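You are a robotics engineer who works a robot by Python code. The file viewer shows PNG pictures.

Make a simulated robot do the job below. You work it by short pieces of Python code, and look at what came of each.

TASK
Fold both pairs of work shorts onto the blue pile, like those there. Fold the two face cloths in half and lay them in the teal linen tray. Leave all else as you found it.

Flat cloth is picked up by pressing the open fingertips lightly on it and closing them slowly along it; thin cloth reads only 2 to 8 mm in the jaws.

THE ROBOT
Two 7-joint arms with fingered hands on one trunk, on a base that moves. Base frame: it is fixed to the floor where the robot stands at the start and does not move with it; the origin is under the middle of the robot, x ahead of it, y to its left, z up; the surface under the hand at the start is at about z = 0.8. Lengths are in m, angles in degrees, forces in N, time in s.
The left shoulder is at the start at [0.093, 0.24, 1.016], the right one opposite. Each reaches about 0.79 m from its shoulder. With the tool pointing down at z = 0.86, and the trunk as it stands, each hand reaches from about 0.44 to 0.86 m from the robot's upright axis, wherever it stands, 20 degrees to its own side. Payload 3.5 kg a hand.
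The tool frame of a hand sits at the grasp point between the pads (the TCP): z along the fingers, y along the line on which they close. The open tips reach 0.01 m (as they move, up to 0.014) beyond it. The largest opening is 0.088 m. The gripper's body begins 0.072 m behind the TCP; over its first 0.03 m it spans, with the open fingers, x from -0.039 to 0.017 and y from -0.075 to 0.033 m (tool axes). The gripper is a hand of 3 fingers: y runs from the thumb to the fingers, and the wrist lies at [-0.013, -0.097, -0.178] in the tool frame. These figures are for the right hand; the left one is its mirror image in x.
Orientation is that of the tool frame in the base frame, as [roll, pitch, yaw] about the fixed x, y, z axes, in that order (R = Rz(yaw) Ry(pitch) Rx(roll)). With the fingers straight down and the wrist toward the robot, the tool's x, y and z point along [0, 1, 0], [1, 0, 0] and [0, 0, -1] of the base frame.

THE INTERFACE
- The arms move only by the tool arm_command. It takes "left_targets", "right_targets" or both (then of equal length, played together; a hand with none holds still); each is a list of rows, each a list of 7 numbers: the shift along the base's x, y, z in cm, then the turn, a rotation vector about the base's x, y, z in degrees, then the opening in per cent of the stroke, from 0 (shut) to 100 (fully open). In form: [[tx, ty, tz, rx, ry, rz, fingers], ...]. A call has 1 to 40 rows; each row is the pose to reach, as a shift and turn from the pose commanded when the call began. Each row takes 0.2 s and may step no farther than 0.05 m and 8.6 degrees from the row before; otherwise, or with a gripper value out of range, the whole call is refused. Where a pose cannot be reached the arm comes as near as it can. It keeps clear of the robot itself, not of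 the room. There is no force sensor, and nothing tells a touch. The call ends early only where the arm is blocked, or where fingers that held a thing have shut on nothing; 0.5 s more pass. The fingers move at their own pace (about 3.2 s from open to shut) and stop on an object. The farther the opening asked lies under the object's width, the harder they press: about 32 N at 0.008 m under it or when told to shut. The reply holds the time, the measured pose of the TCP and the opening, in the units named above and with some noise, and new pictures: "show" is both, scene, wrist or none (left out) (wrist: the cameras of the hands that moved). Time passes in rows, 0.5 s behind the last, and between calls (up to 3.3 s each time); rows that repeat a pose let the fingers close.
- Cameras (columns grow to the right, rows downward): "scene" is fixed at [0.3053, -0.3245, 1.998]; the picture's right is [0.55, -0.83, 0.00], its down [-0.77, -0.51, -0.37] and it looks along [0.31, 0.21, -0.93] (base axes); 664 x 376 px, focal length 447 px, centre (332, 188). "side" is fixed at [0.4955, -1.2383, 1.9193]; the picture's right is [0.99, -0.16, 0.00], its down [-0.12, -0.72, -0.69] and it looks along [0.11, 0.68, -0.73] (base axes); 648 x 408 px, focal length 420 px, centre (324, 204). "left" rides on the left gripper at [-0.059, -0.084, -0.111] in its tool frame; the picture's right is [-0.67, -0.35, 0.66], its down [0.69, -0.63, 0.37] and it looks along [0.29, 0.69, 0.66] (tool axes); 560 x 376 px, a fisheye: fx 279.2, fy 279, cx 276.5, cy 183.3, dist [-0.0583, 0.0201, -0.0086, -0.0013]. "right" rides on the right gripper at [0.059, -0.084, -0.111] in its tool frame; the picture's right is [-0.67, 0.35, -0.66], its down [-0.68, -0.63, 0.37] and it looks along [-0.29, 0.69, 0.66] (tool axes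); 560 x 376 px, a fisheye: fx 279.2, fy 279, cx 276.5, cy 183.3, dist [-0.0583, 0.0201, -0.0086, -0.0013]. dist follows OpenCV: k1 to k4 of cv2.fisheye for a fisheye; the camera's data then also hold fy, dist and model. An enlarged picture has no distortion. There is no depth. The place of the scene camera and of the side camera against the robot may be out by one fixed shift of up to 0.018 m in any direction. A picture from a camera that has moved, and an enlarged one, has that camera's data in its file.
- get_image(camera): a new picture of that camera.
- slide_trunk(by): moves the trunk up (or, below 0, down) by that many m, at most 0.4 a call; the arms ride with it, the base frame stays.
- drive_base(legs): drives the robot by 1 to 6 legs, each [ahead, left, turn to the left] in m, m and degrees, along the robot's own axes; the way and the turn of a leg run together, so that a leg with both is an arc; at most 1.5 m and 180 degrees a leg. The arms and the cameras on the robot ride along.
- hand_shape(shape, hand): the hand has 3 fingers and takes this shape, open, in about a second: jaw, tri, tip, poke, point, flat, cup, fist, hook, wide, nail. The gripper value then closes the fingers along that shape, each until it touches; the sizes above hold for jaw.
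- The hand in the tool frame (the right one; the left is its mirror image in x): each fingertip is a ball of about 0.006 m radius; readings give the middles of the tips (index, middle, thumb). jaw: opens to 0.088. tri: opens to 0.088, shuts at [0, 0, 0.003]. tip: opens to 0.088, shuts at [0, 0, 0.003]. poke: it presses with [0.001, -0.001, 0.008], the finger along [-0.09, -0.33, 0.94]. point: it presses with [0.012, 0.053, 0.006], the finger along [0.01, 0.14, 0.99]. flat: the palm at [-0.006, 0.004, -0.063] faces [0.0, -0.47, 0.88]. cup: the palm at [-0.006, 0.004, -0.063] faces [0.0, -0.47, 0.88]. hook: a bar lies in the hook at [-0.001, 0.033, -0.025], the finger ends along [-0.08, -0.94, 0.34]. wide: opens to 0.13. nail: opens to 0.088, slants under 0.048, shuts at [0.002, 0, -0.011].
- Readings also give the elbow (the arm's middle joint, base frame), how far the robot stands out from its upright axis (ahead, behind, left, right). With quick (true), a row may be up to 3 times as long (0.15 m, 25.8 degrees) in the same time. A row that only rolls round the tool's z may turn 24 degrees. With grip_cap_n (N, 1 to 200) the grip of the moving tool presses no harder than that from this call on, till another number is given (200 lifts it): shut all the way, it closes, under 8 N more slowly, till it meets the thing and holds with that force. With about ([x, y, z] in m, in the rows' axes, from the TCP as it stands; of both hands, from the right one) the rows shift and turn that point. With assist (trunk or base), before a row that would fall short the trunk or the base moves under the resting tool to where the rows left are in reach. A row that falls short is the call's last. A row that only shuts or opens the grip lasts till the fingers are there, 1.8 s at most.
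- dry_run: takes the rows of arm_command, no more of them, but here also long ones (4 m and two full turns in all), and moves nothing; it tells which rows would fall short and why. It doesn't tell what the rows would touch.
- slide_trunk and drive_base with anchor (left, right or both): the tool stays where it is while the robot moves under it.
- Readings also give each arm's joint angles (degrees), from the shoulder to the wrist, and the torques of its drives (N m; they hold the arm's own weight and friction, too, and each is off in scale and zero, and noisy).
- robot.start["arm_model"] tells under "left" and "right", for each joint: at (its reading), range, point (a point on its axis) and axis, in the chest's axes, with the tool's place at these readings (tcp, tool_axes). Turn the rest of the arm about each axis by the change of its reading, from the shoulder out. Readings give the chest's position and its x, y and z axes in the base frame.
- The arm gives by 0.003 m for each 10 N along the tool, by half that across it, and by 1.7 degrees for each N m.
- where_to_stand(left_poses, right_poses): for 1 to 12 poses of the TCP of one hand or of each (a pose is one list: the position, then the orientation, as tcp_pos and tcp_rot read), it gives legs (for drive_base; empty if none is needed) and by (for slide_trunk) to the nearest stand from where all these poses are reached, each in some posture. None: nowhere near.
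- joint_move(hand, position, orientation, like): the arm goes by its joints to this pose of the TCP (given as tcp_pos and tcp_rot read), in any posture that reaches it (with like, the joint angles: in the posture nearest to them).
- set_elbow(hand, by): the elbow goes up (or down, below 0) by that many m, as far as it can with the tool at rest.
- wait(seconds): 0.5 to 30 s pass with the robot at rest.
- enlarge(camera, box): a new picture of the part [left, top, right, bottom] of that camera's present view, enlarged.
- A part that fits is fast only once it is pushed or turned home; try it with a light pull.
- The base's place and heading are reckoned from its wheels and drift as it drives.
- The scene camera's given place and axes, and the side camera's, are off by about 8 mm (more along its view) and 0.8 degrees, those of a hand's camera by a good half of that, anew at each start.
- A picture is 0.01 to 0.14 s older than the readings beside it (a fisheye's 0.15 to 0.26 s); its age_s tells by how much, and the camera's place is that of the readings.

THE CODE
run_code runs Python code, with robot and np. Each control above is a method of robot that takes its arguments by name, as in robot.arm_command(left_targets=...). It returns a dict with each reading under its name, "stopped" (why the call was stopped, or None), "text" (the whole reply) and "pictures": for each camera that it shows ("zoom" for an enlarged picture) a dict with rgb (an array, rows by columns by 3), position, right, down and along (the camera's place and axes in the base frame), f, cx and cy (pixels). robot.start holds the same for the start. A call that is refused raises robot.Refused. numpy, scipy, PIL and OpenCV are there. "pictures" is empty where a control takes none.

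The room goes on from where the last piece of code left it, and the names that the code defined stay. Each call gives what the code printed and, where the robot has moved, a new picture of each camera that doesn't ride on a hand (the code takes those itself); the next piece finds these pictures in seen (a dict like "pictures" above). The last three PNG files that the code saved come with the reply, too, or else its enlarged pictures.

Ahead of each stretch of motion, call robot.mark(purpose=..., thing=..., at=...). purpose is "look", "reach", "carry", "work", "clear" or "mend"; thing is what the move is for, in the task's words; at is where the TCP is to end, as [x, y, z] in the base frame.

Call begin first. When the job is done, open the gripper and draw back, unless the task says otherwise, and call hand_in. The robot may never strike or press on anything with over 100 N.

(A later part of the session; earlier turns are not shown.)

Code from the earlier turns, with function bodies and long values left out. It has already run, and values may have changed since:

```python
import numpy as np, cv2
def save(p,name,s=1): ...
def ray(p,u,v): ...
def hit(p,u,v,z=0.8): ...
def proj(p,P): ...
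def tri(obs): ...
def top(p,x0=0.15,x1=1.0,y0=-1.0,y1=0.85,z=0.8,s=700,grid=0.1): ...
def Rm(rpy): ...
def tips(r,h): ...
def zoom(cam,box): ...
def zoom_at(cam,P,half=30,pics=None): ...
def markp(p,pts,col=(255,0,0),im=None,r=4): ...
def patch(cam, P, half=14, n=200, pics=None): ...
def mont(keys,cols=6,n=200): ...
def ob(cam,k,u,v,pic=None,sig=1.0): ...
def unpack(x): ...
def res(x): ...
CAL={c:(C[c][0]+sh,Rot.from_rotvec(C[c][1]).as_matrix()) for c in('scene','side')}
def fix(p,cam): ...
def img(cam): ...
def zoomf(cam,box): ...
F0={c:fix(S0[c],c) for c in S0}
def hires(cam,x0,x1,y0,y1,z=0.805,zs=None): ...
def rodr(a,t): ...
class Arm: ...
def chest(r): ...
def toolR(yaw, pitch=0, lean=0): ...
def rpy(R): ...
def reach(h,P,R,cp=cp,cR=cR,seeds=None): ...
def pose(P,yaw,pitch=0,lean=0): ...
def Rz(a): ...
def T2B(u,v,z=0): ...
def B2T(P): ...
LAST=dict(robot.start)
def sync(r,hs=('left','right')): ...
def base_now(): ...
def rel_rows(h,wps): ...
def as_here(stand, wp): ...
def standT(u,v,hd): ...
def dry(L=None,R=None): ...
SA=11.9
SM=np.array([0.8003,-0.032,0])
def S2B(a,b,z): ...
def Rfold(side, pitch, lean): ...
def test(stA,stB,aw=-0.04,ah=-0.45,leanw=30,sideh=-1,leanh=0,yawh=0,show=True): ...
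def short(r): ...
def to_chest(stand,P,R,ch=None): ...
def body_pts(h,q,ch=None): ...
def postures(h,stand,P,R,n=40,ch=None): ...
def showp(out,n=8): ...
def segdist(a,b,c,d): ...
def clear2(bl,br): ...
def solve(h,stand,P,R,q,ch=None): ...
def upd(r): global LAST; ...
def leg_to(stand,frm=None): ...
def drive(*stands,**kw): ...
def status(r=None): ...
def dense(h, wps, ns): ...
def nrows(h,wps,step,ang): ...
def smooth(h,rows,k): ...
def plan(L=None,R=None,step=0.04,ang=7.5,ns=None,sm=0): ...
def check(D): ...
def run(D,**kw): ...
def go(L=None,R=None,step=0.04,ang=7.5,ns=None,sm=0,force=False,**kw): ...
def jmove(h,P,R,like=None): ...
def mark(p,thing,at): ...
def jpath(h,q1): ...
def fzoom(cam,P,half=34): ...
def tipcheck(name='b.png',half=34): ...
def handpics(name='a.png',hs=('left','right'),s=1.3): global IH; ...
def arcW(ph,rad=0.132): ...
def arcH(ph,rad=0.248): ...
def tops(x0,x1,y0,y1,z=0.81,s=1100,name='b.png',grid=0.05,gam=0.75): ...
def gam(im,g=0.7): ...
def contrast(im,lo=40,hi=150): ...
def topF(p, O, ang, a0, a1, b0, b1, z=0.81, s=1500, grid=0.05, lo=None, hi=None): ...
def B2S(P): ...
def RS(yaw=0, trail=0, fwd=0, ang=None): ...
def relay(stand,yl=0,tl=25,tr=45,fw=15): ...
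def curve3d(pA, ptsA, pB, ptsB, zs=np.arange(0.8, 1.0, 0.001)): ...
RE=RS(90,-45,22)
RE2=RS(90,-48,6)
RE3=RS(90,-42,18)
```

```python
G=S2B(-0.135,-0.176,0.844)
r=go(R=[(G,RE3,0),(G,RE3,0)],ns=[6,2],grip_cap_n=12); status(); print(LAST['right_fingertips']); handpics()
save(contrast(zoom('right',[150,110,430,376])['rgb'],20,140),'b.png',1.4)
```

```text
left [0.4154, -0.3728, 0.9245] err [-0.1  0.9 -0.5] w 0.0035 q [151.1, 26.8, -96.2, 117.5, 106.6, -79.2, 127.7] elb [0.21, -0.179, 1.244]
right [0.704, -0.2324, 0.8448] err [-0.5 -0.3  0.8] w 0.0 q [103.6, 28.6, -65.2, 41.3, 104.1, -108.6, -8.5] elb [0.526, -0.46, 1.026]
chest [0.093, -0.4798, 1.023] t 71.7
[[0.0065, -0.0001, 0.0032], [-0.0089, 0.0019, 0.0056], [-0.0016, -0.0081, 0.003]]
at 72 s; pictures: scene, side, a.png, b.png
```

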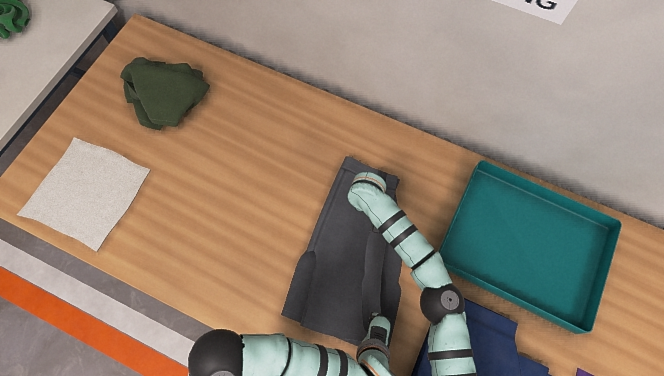

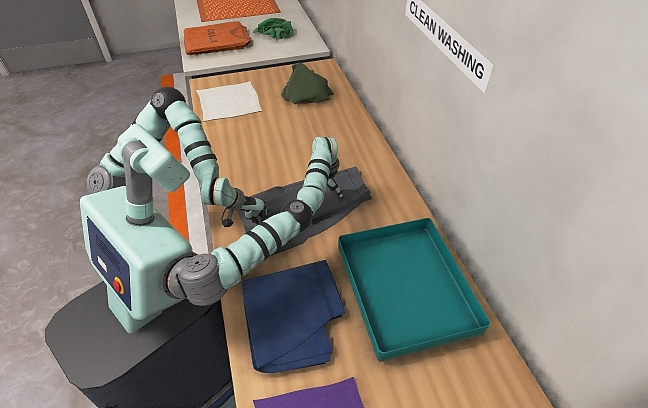

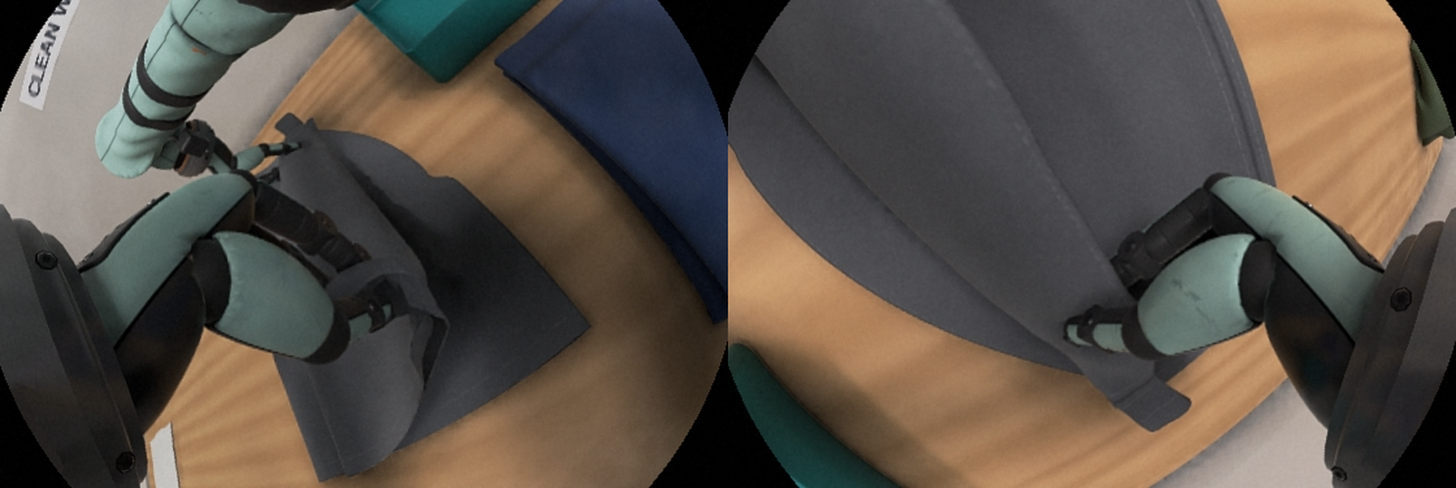

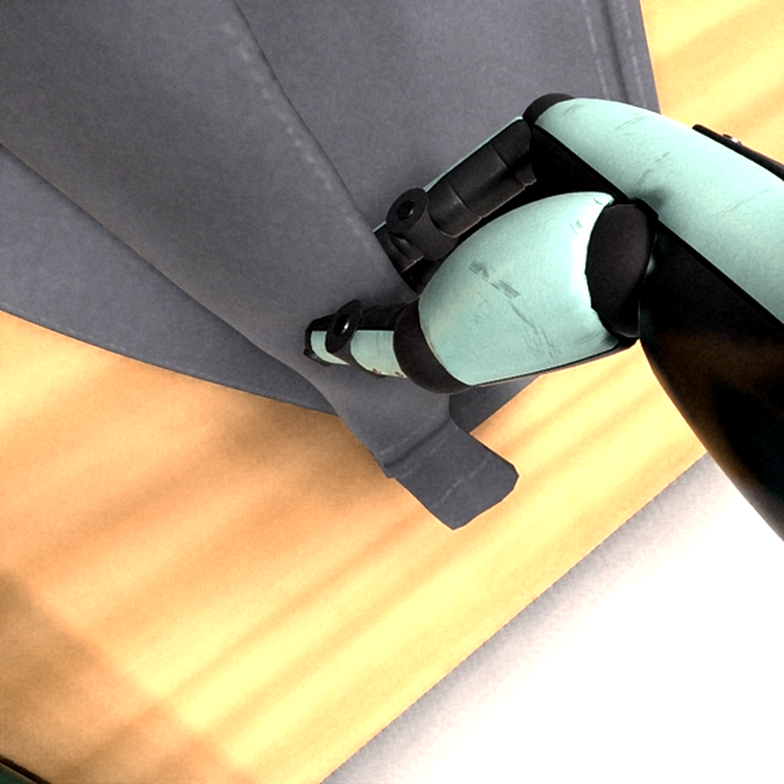

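```python
Lw=[(S2B(-0.45,-0.19,1.0),RS(3,10,5),0),(S2B(-0.455,-0.08,1.085),RS(0,15,12),0),(S2B(-0.457,0.012,1.10),RS(0,15,15),0)]
Rw=[(S2B(-0.135,-0.15,0.915),RS(88,-12,24),0),(S2B(-0.135,-0.075,0.995),RS(85,10,30),0),(S2B(-0.135,0.01,1.018),RS(80,15,34),0)]
mark('mend','grey work shorts, lay the top half again',Rw[-1][0])
r=go(L=Lw,R=Rw,ns=[6,5,4],sm=1); status(); handpics()
save(contrast(hires('side',0.3,0.86,-0.44,-0.0,zs=[0.8,1.1])['rgb'],20,160),'b.png',1.7)
save(contrast(hires('scene',0.3,0.86,-0.44,-0.0,zs=[0.8,1.1])['rgb'],20,160),'c.png',1.7)
```

```text
left [0.35, -0.1136, 1.1001] err [-0.6  0.9  0.1] w 0.0029 q [144.5, 83.4, -83.6, 127.8, 109.1, -85.4, 75.1] elb [-0.017, -0.006, 1.204]
right [0.6653, -0.0503, 1.0182] err [-0.8 -0.2  0.2] w 0.0 q [103.9, 30.1, -47.5, 58.7, 69.5, -58.2, 5.1] elb [0.531, -0.469, 1.04]
chest [0.0918, -0.4792, 1.0242] t 76.6
at 78 s; pictures: scene, side, a.png, b.png, c.png
```

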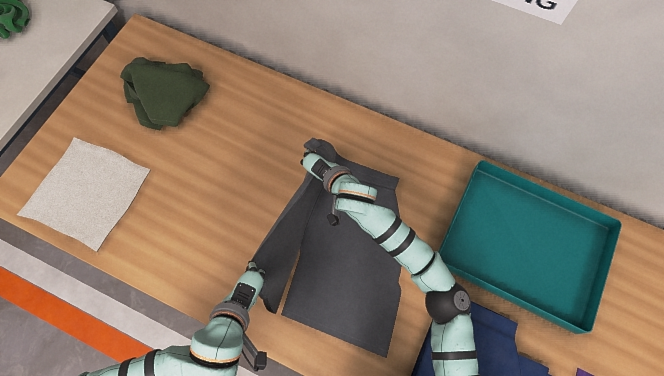

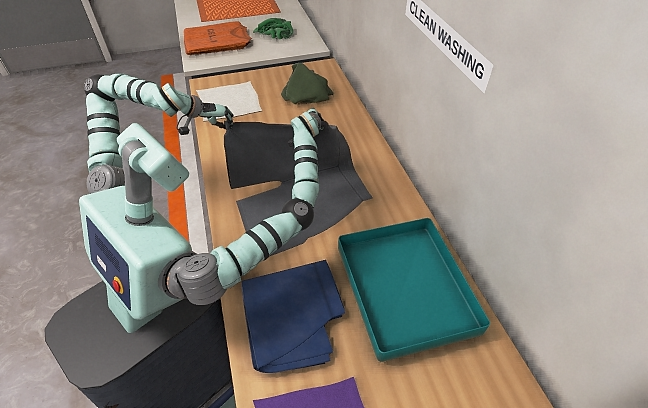

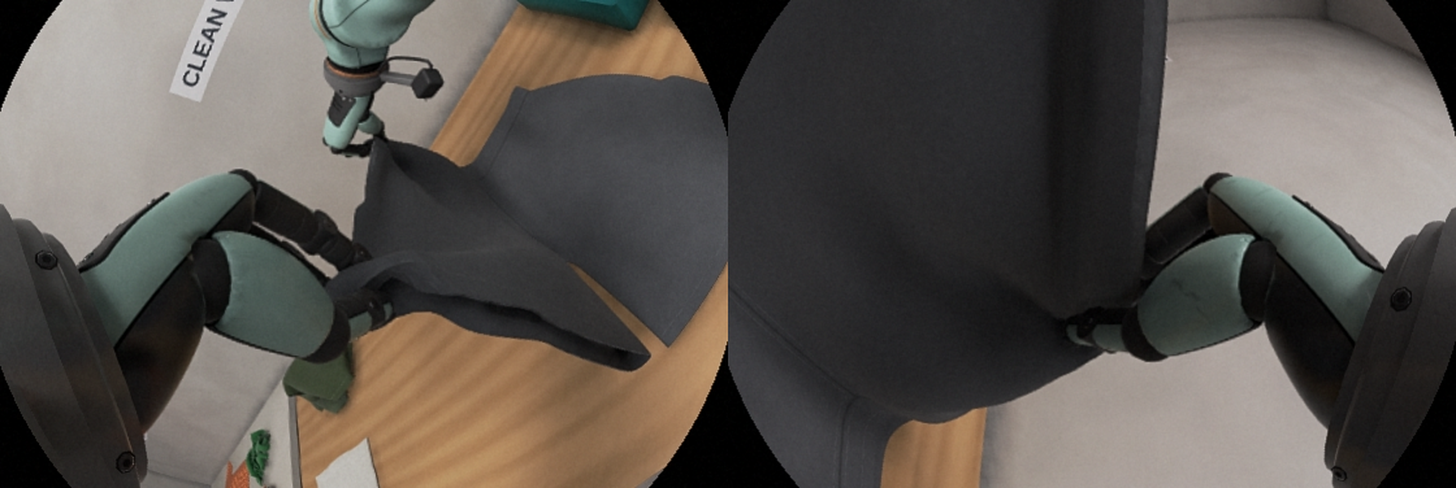

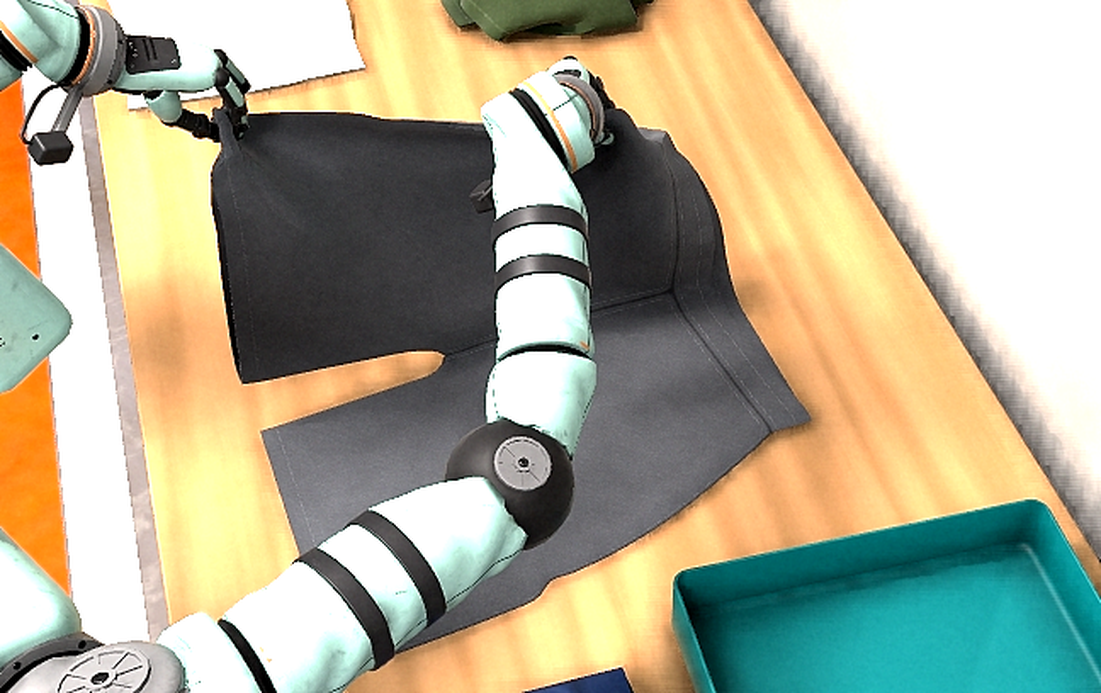

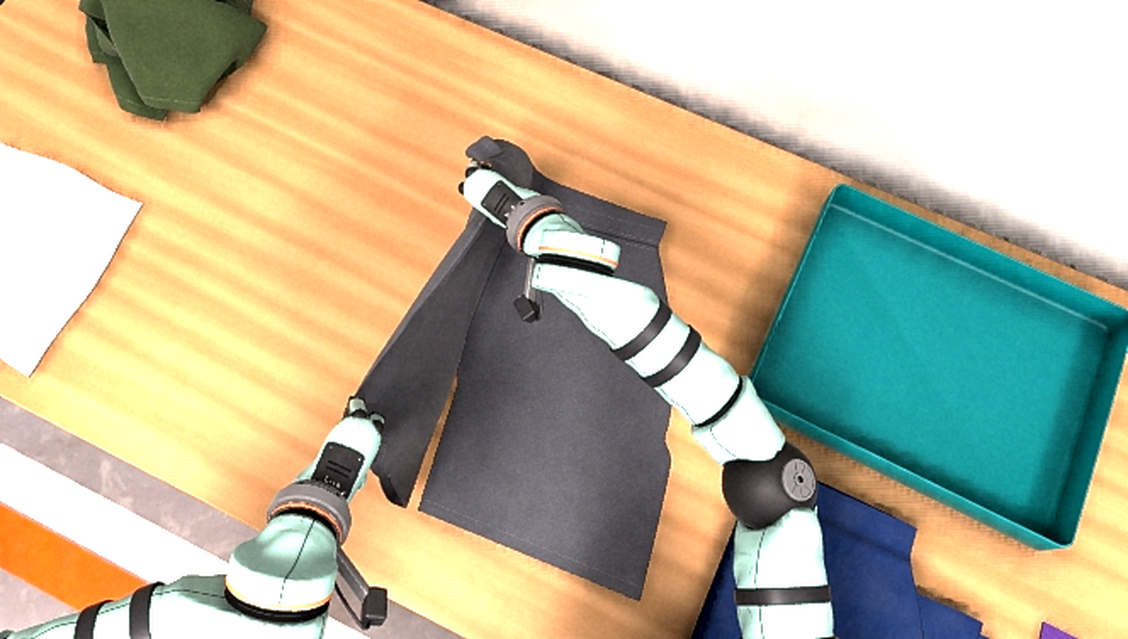

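```python
zA=hires('side',0.3,0.86,-0.44,-0.0,zs=[0.8,1.1]); zB=hires('scene',0.3,0.86,-0.44,-0.0,zs=[0.8,1.1])
for nm,a,b_ in (('inner top',(242,382),(403,506)),('inner low',(262,431),(420,509)),('crotch',(444,356),(457,374)),('wR',(808,422),(666,221))):
    X,e=tri([(zA,a[0]/1.7,a[1]/1.7),(zB,b_[0]/1.7,b_[1]/1.7)]); print(nm,B2S(X),e[0])
print(B2S(hit(zB,641/1.7,600/1.7,0.805)))
```

```text
inner top [-0.4845 -0.0206  0.8577] 0.00043673908591257274
inner low [-0.4775 -0.0334  0.805 ] 0.000512274435708768
crotch [-0.3052 -0.0123  0.8189] 0.004803897169538162
wR [-0.0098 -0.1919  0.8035] 0.0022624995516612144
[-0.4769 -0.3156  0.805 ]
at 79 s; pictures: 239_zoom.png, 240_zoom.png
```

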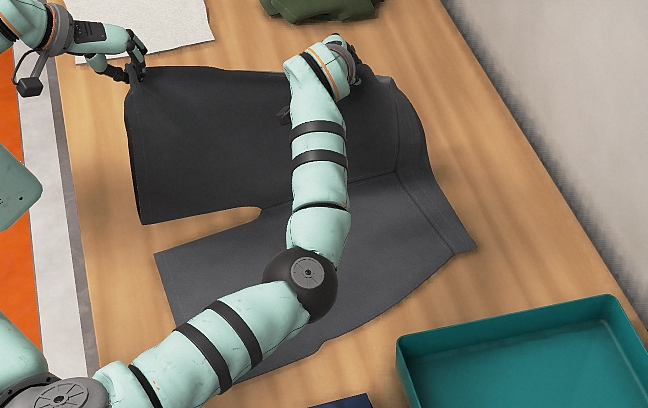

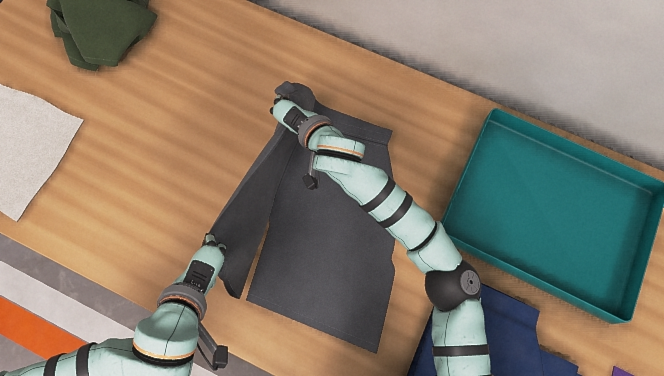

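```python
X,e=tri([(F0['scene'],437,262),(F0['side'],339.5,239)]); print('tray rim',X,B2S(X))
hL=[0.245,0.20,0.15,0.10,0.055,0.022]; bL=[-0.02,-0.09,-0.15,-0.20,-0.243,-0.274]
hR=[0.172,0.13,0.082,0.042,0.028,0.024]; bR=[-0.025,-0.088,-0.143,-0.183,-0.196,-0.2]
Lw=[(S2B(-0.453,b_,0.808+h_),RS(0,t_,f_),0) for h_,b_,t_,f_ in zip(hL,bL,[17,20,23,26,28,30],[12,9,6,3,0,0])]
Rw=[(S2B(-0.138,b_,0.808+h_),RS(y_,t_,f_),0) for h_,b_,t_,f_,y_ in zip(hR,bR,[17,20,23,25,25,25],[30,24,17,10,7,5],[82,85,88,90,90,90])]
mark('mend','grey work shorts, lay the top half again',Rw[-1][0])
r=go(L=Lw,R=Rw,ns=[3,3,3,3,3,2]); status(); handpics()
def topS(name='b.png',z=0.812,box=(-0.52,0.04,-0.38,0.04),cams=('scene','side'),lo=25,hi=160,s=1400):
    C_=np.array([S2B(a,b_,0) for a in box[:2] for b_ in box[2:]])
    save(np.hstack([topF(hires(c,C_[:,0].min(),C_[:,0].max(),C_[:,1].min(),C_[:,1].max(),z) if c in CAL else IH[c],SM,SA,*box,z=z,lo=lo,hi=hi,s=s) for c in cams]),name)
topS()
```

```text
tray rim [ 0.6676 -0.4251  0.8478] [-0.2109 -0.3573  0.8478]
left [0.4137, -0.3935, 0.83] err [ 0.2  0.  -0. ] w 0.0032 q [120.7, 3.1, -85.1, 104.9, 113.4, -137.8, 142.8] elb [0.3, -0.215, 1.068]
right [0.7064, -0.2574, 0.8325] err [-0.1 -1.2  0.5] w 0.0 q [66.8, 52.0, -31.1, 71.5, 124.1, -62.4, -39.1] elb [0.561, -0.647, 0.919]
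chest [0.0929, -0.4812, 1.0243] t 84.2
at 84 s; pictures: scene, side, a.png, b.png
```

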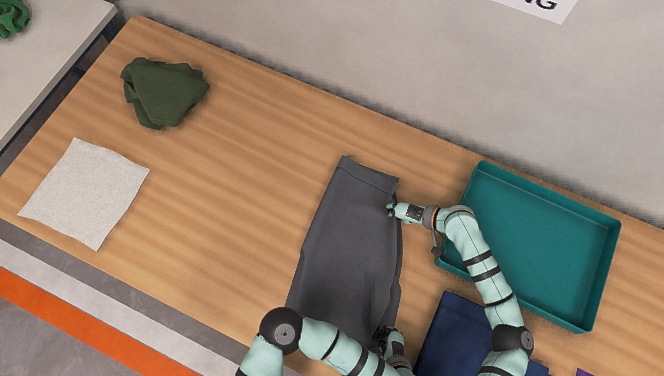

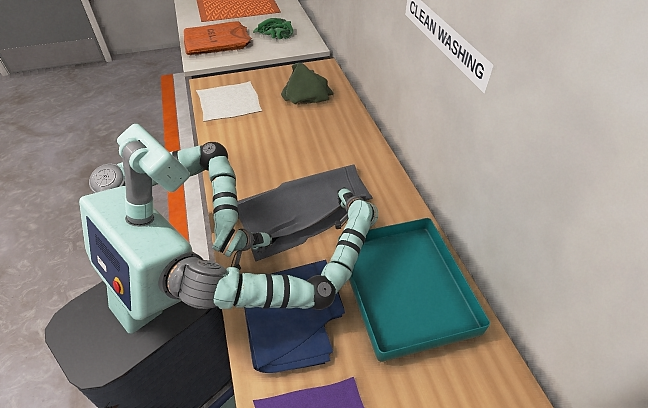

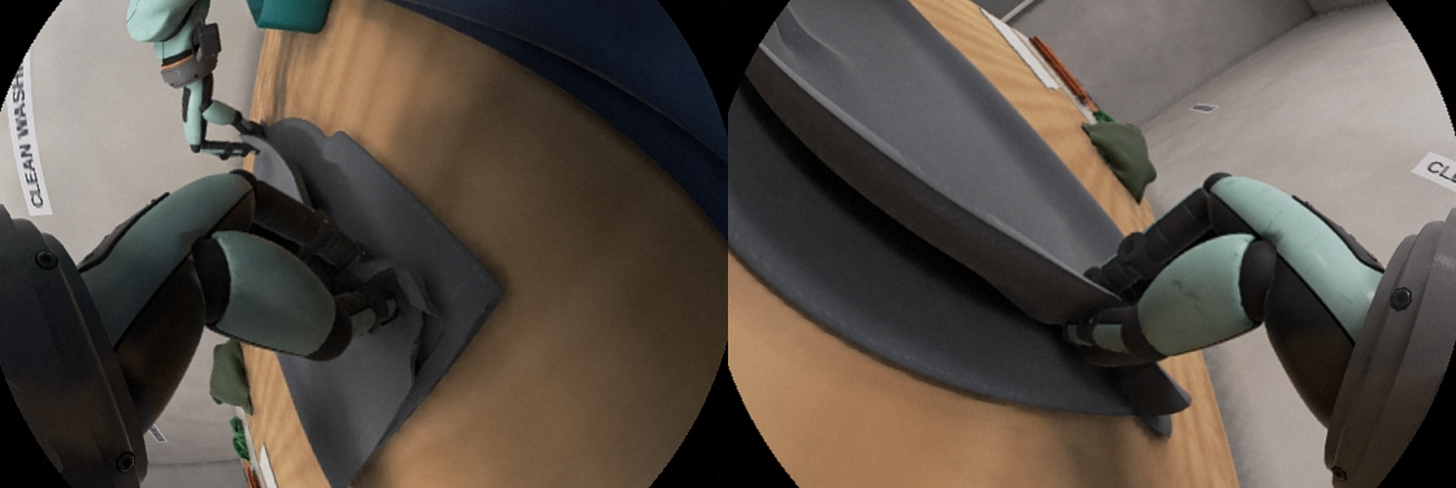

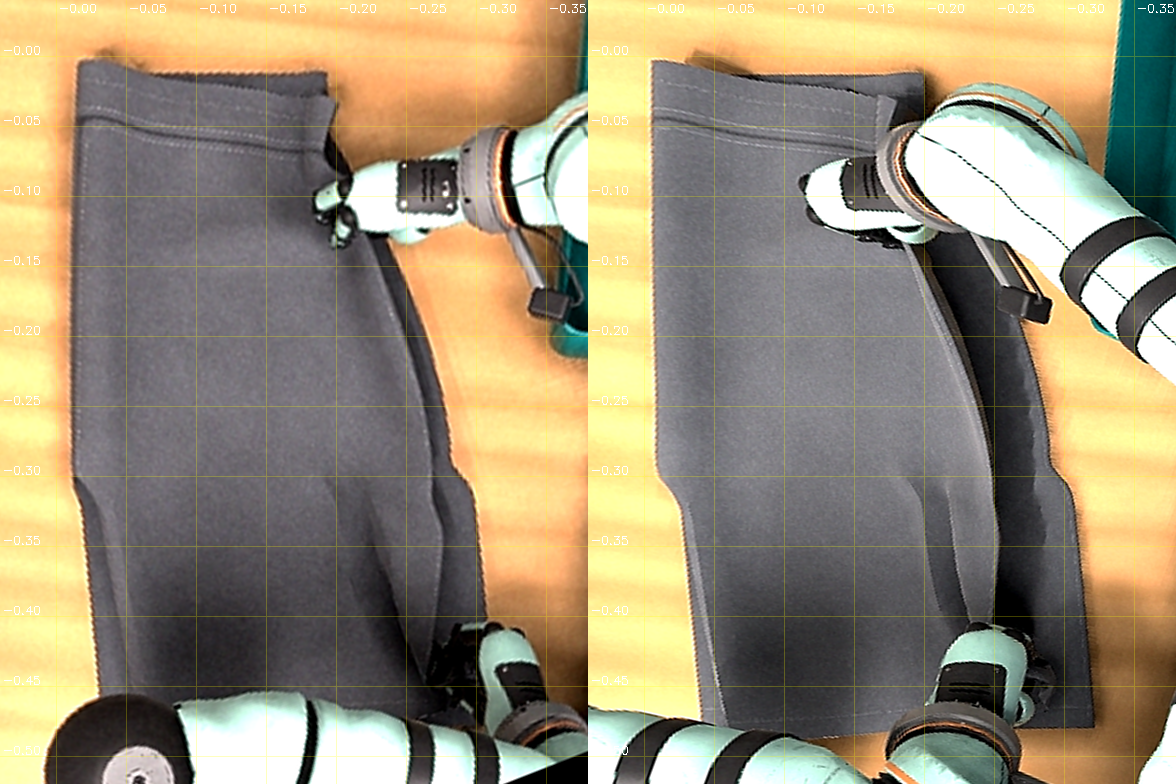

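```python
Rw=[(S2B(-0.132,-0.2,0.834),RS(90,25,5),60),(S2B(-0.132,-0.2,0.834),RS(90,25,5),60),(S2B(-0.132,-0.245,0.845),RS(90,22,5),60),(S2B(-0.15,-0.27,0.92),RS(80,10,5),70),(S2B(-0.2,-0.33,0.98),RS(45,0,0),80)]
Lw=[(S2B(-0.453,-0.276,0.83),RS(0,30),60),(S2B(-0.453,-0.276,0.83),RS(0,30),60),(S2B(-0.453,-0.292,0.86),RS(0,25),60),(S2B(-0.44,-0.25,0.93),RS(0,12),70),(S2B(-0.33,0.03,0.97),RS(0,0),80)]
mark('clear','grey work shorts',Rw[-1][0])
r=go(L=Lw,R=Rw,ns=[4,4,3,3,8]); status(); handpics()
topS(cams=('scene','side','left'))
```

```text
left [0.4709, -0.0691, 0.9695] err [-0.3  1.6 -0.5] w 0.0717 q [86.5, 45.3, -29.4, 98.0, 99.5, -117.2, 70.4] elb [0.149, 0.004, 0.985]
right [0.6716, -0.3968, 0.9808] err [-1.  -0.7  0.8] w 0.0704 q [89.5, 86.8, -48.3, 105.8, 113.4, -83.8, 47.9] elb [0.55, -0.754, 1.081]
chest [0.0925, -0.4798, 1.0234] t 89.1
at 89 s; pictures: scene, side, a.png, b.png
```

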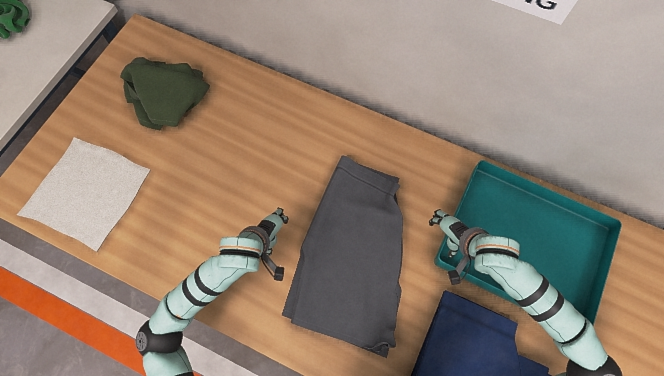

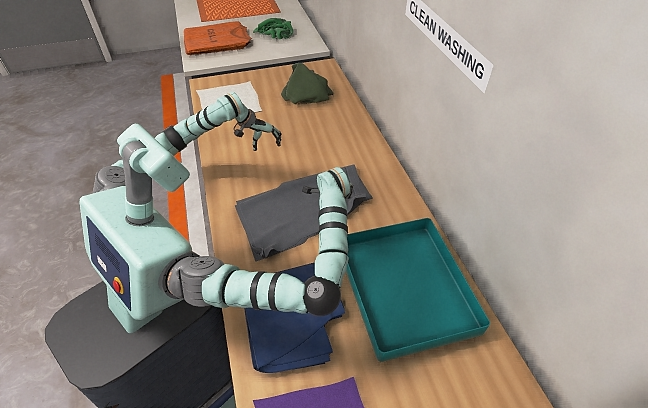

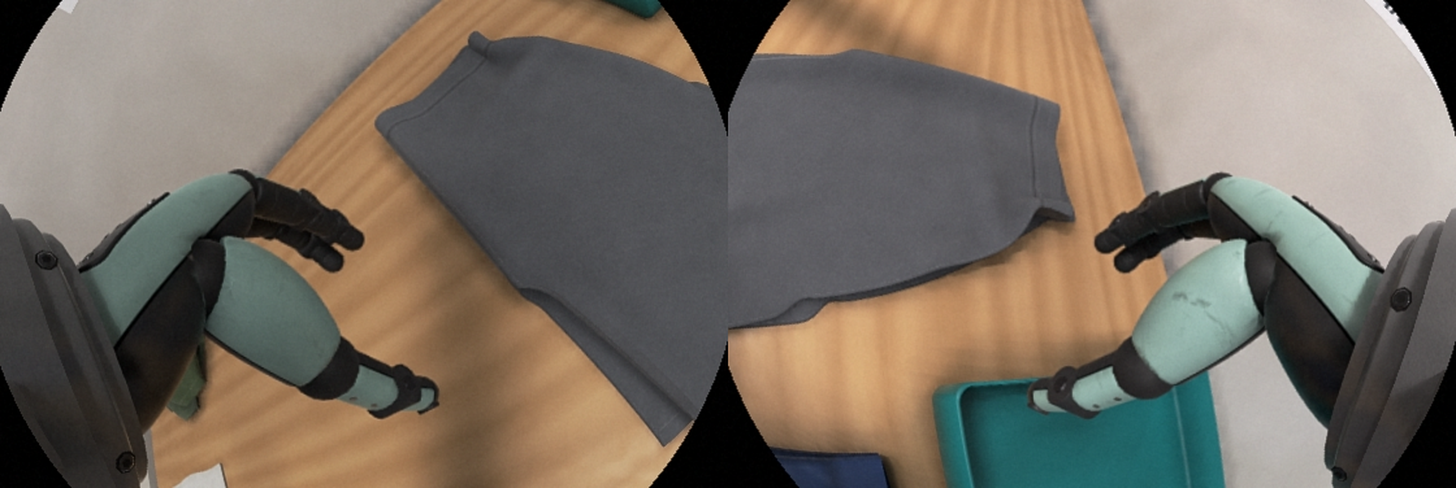

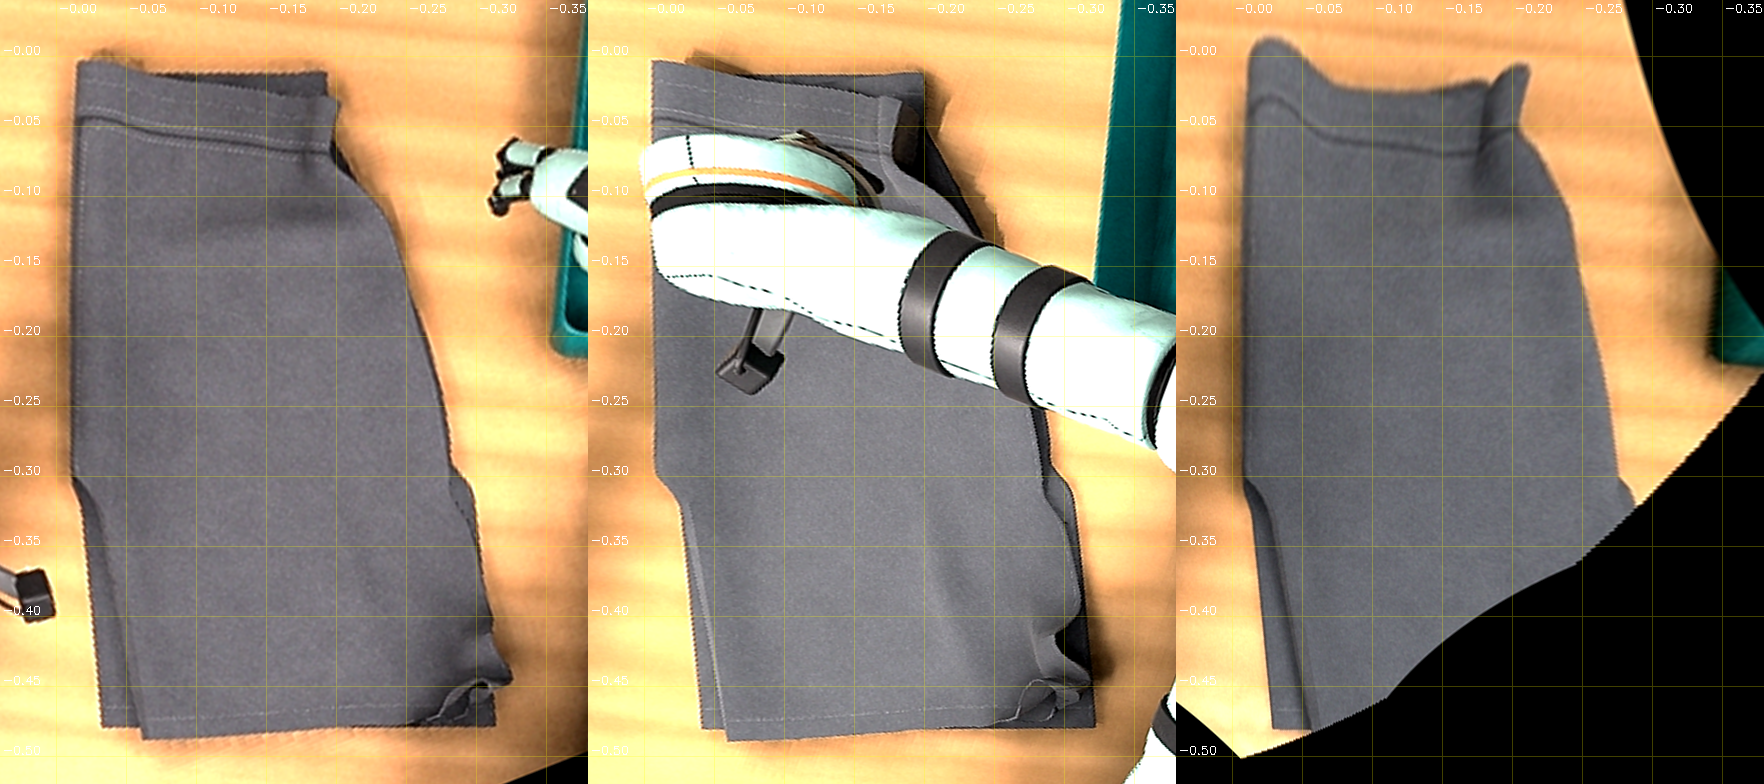

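```python
GL=S2B(-0.26,-0.036,0.8105); GR=S2B(-0.26,-0.25,0.8105); R0=RS(0)
mark('reach','grey work shorts, cross-fold line',GR)
r=go(L=[(GL+[0,0,0.05],R0,66),(GL+[0,0,0.012],R0,66),(GL,R0,66)],R=[(GR+[0,0,0.05],R0,66),(GR+[0,0,0.012],R0,66),(GR,R0,66)],ns=[7,2,2]); status()
for h in('left','right'): print(h,tips(LAST,h)[:,2],LAST[h+'_joint torques'])
handpics()
```

```text
left [0.553, -0.1204, 0.8129] err [-0.3  0.4  2.4] w 0.0586 q [76.8, 27.3, -38.1, 85.1, 68.3, -95.7, 59.3] elb [0.19, -0.057, 0.899]
right [0.5964, -0.3309, 0.8131] err [-1.  -0.7  2.6] w 0.0592 q [92.3, 63.1, -74.4, 118.4, 86.4, -110.4, 137.9] elb [0.58, -0.639, 1.028]
chest [0.0915, -0.4808, 1.024] t 91.8
left [0.8096 0.8091 0.8098] [11.52, 3.12, 3.05, 0.99, 0.04, -0.29, 0.07]
right [0.81   0.8109 0.8102] [13.64, 2.15, 3.82, -0.25, 0.12, 0.04, -0.02]
at 92 s; pictures: scene, side, a.png
```

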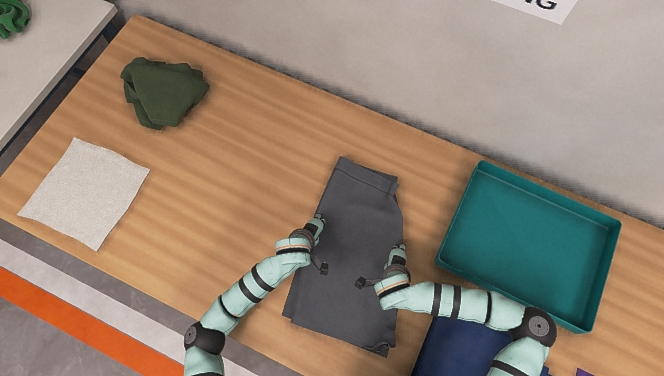

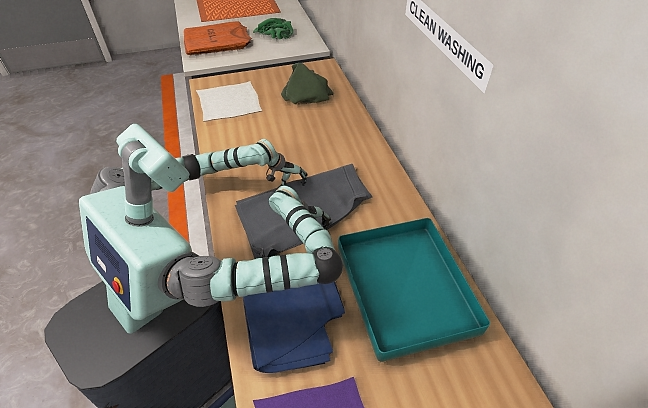

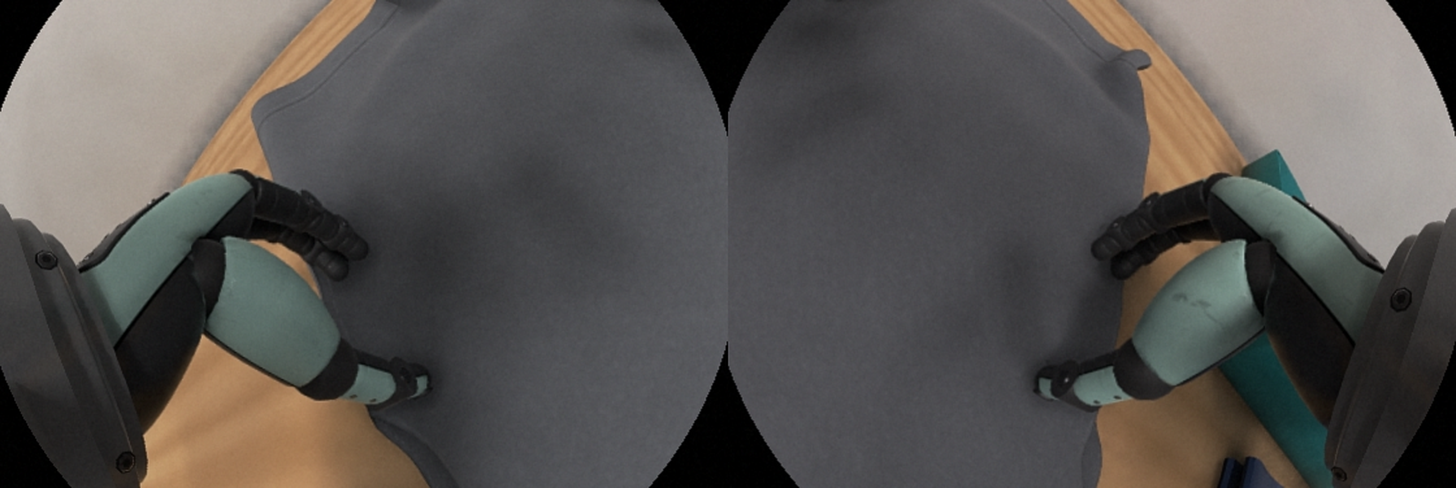

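```python
mark('work','grey work shorts, pinch the cross fold',GR)
r=go(L=[(GL,R0,0),(GL,R0,0)],R=[(GR,R0,0),(GR,R0,0)],ns=[13,1],grip_cap_n=28); status()
for h in('left','right'): print(h,LAST[h+'_fingertips'])
handpics(); topS()
```

```text
left [0.5534, -0.1205, 0.8136] err [0.1 0.3 3.1] w 0.007 q [76.9, 27.2, -38.1, 84.9, 68.4, -95.8, 59.3] elb [0.19, -0.057, 0.9]
right [0.5966, -0.3313, 0.8139] err [-0.8 -1.1  3.4] w 0.009 q [92.4, 63.2, -74.3, 118.5, 86.5, -110.3, 137.8] elb [0.58, -0.64, 1.028]
chest [0.0915, -0.4809, 1.0238] t 97.1
left [[-0.0053, 0.0093, 0.003], [0.0106, 0.0077, 0.002], [-0.0016, -0.0059, -0.0004]]
right [[0.0051, 0.0084, 0.0036], [-0.01, 0.009, 0.0028], [0.0001, -0.0053, 0.0003]]
at 97 s; pictures: scene, side, a.png, b.png
```

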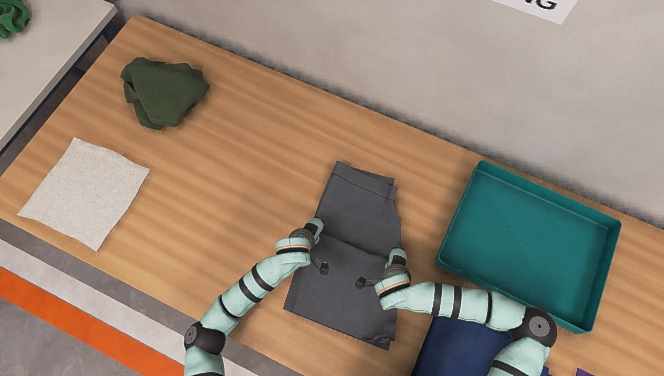

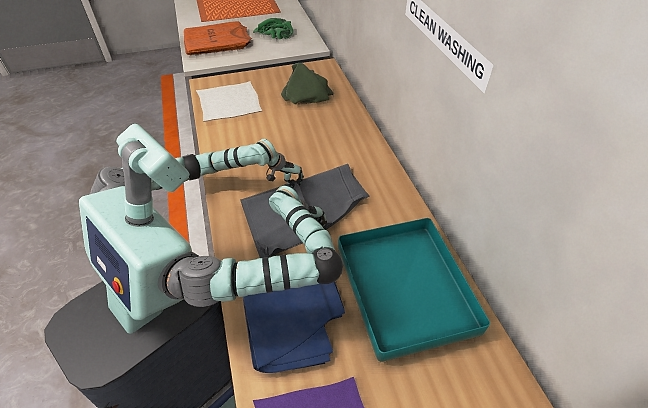

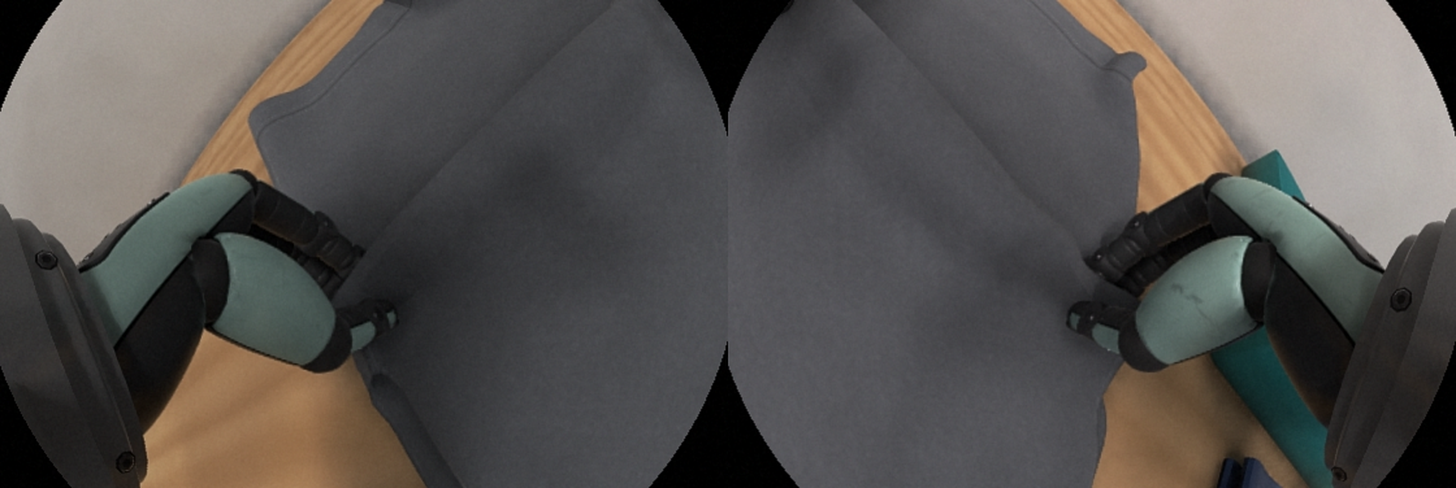

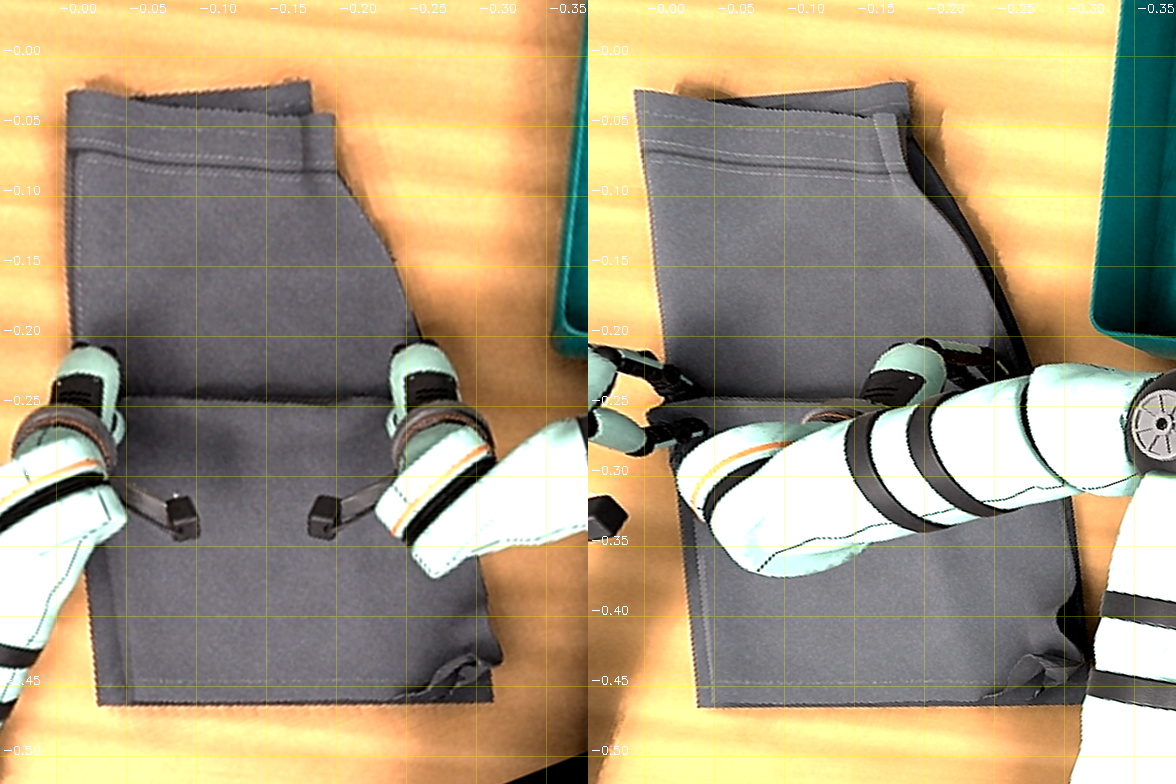

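```python
mark('carry','grey work shorts',GR+[0,0,0.3])
r=go(L=[(GL+[0,0,0.015],R0,0),(GL+[0,0,0.10],R0,0)],R=[(GR+[0,0,0.015],R0,0),(GR+[0,0,0.10],R0,0)],ns=[2,4]); status()
handpics(); save(contrast(hires('side',0.35,0.8,-0.44,-0.05,zs=[0.8,0.92])['rgb'],20,160),'b.png',1.7)
```

```text
left [0.5537, -0.1195, 0.9103] err [ 0.4  1.3 -0.2] w 0.0042 q [87.4, 29.1, -34.7, 84.5, 81.2, -108.3, 65.2] elb [0.211, -0.05, 0.956]
right [0.5972, -0.3306, 0.9111] err [-0.2 -0.4  0.6] w 0.0045 q [104.8, 67.1, -71.1, 117.9, 103.9, -117.2, 136.3] elb [0.574, -0.644, 1.086]
chest [0.0931, -0.4796, 1.0235] t 98.9
at 99 s; pictures: scene, side, a.png, b.png
```

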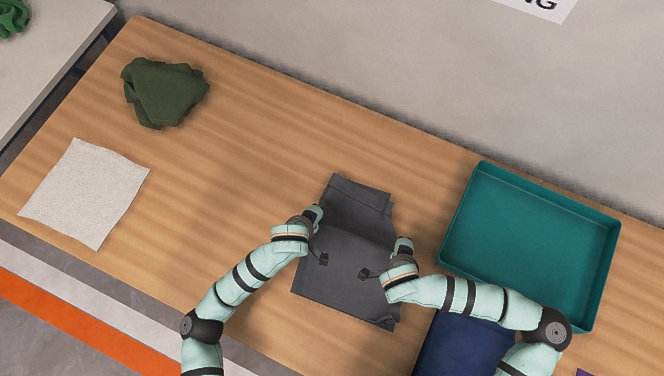

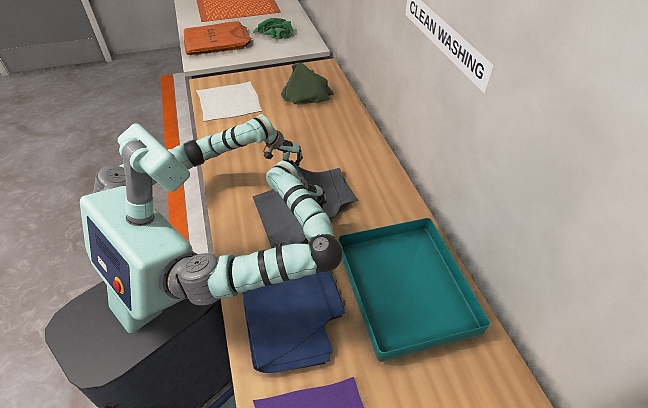

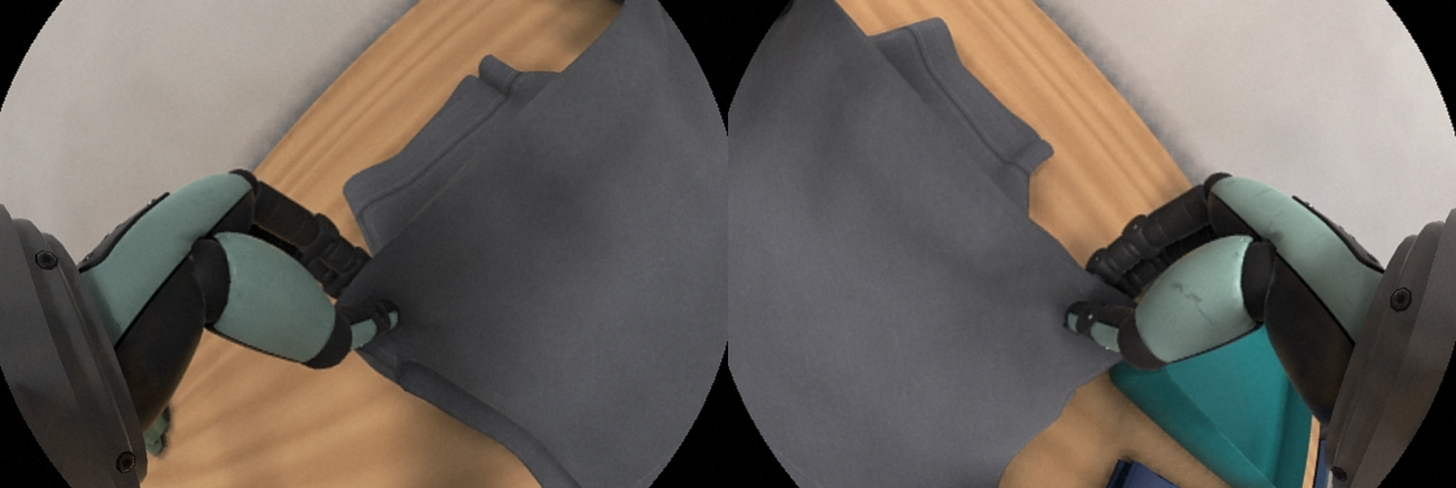

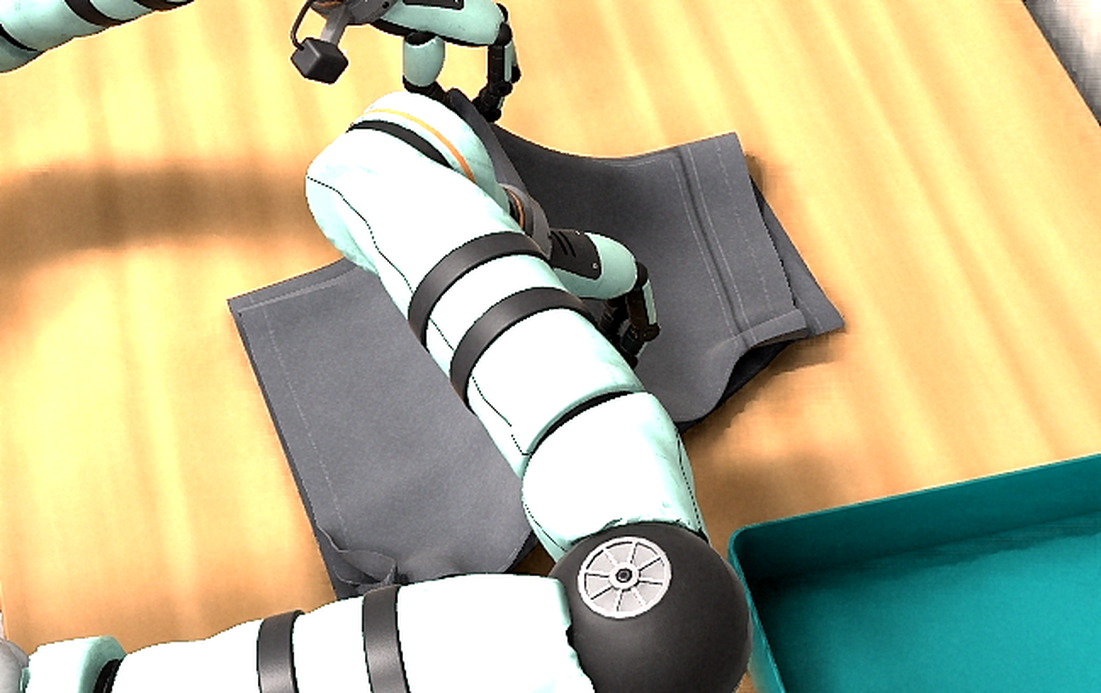

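```python
PO=np.array([0.355,-0.518,0]); PAng=8.5
def P2B(a,b,z): return PO+Rz(PAng)@np.array([a,b,z])
def B2P(P): return Rz(-PAng)@(np.array(P)-PO)
def RP(yaw=0,trail=0,fwd=0): return RS(yaw,trail,fwd,ang=PAng)
def rob(x,y,z,b=None):
    b=base_now() if b is None else b; return np.array([b[0],b[1],0])+Rz(b[2])@np.array([x,y,z])
def RR_(yaw=0,trail=0,fwd=0,b=None):
    b=base_now() if b is None else b; return RS(yaw,trail,fwd,ang=b[2])
c=P2B(-0.45,-0.135,0); stP=np.array([c[0],c[1],PAng]); print(stP,B2T(c))
Lw=[(GL+[0,0,0.2],RS(4,0,6),0),(rob(0.68,0.107,1.12),RR_(0,0,18),0)]
Rw=[(GR+[0,0,0.2],RS(4,0,6),0),(rob(0.68,-0.107,1.12),RR_(0,0,18),0)]
lay=[(0.245,1.075,18),(0.12,0.97,25),(0.025,0.862,32)]
fl=[as_here(stP,(P2B(a,-0.028,z),RP(0,0,f),0)) for a,z,f in lay]; fr=[as_here(stP,(P2B(a,-0.242,z),RP(0,0,f),0)) for a,z,f in lay]
c=short(dry(Lw+fl,Rw+fr)); print(c)
if c=='OK':
    mark('carry','grey work shorts',Rw[-1][0])
    r=go(L=Lw,R=Rw,step=0.028,sm=1); status(); handpics()
    save(contrast(hires('side',0.4,0.8,-0.35,0.05,zs=[0.8,1.15])['rgb'],20,160),'b.png',1.7)
```

```text
[-0.0701 -0.718   8.5   ] [-0.1694 -0.7013  0.    ]
L:row 5 [joint 4 at its end; short by 0.033 m and 2.0 degrees] R:row 5 [joint 4 at its end; short by 0.033 m and 2.0 degrees]
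at 99 s; pictures: scene, side
```

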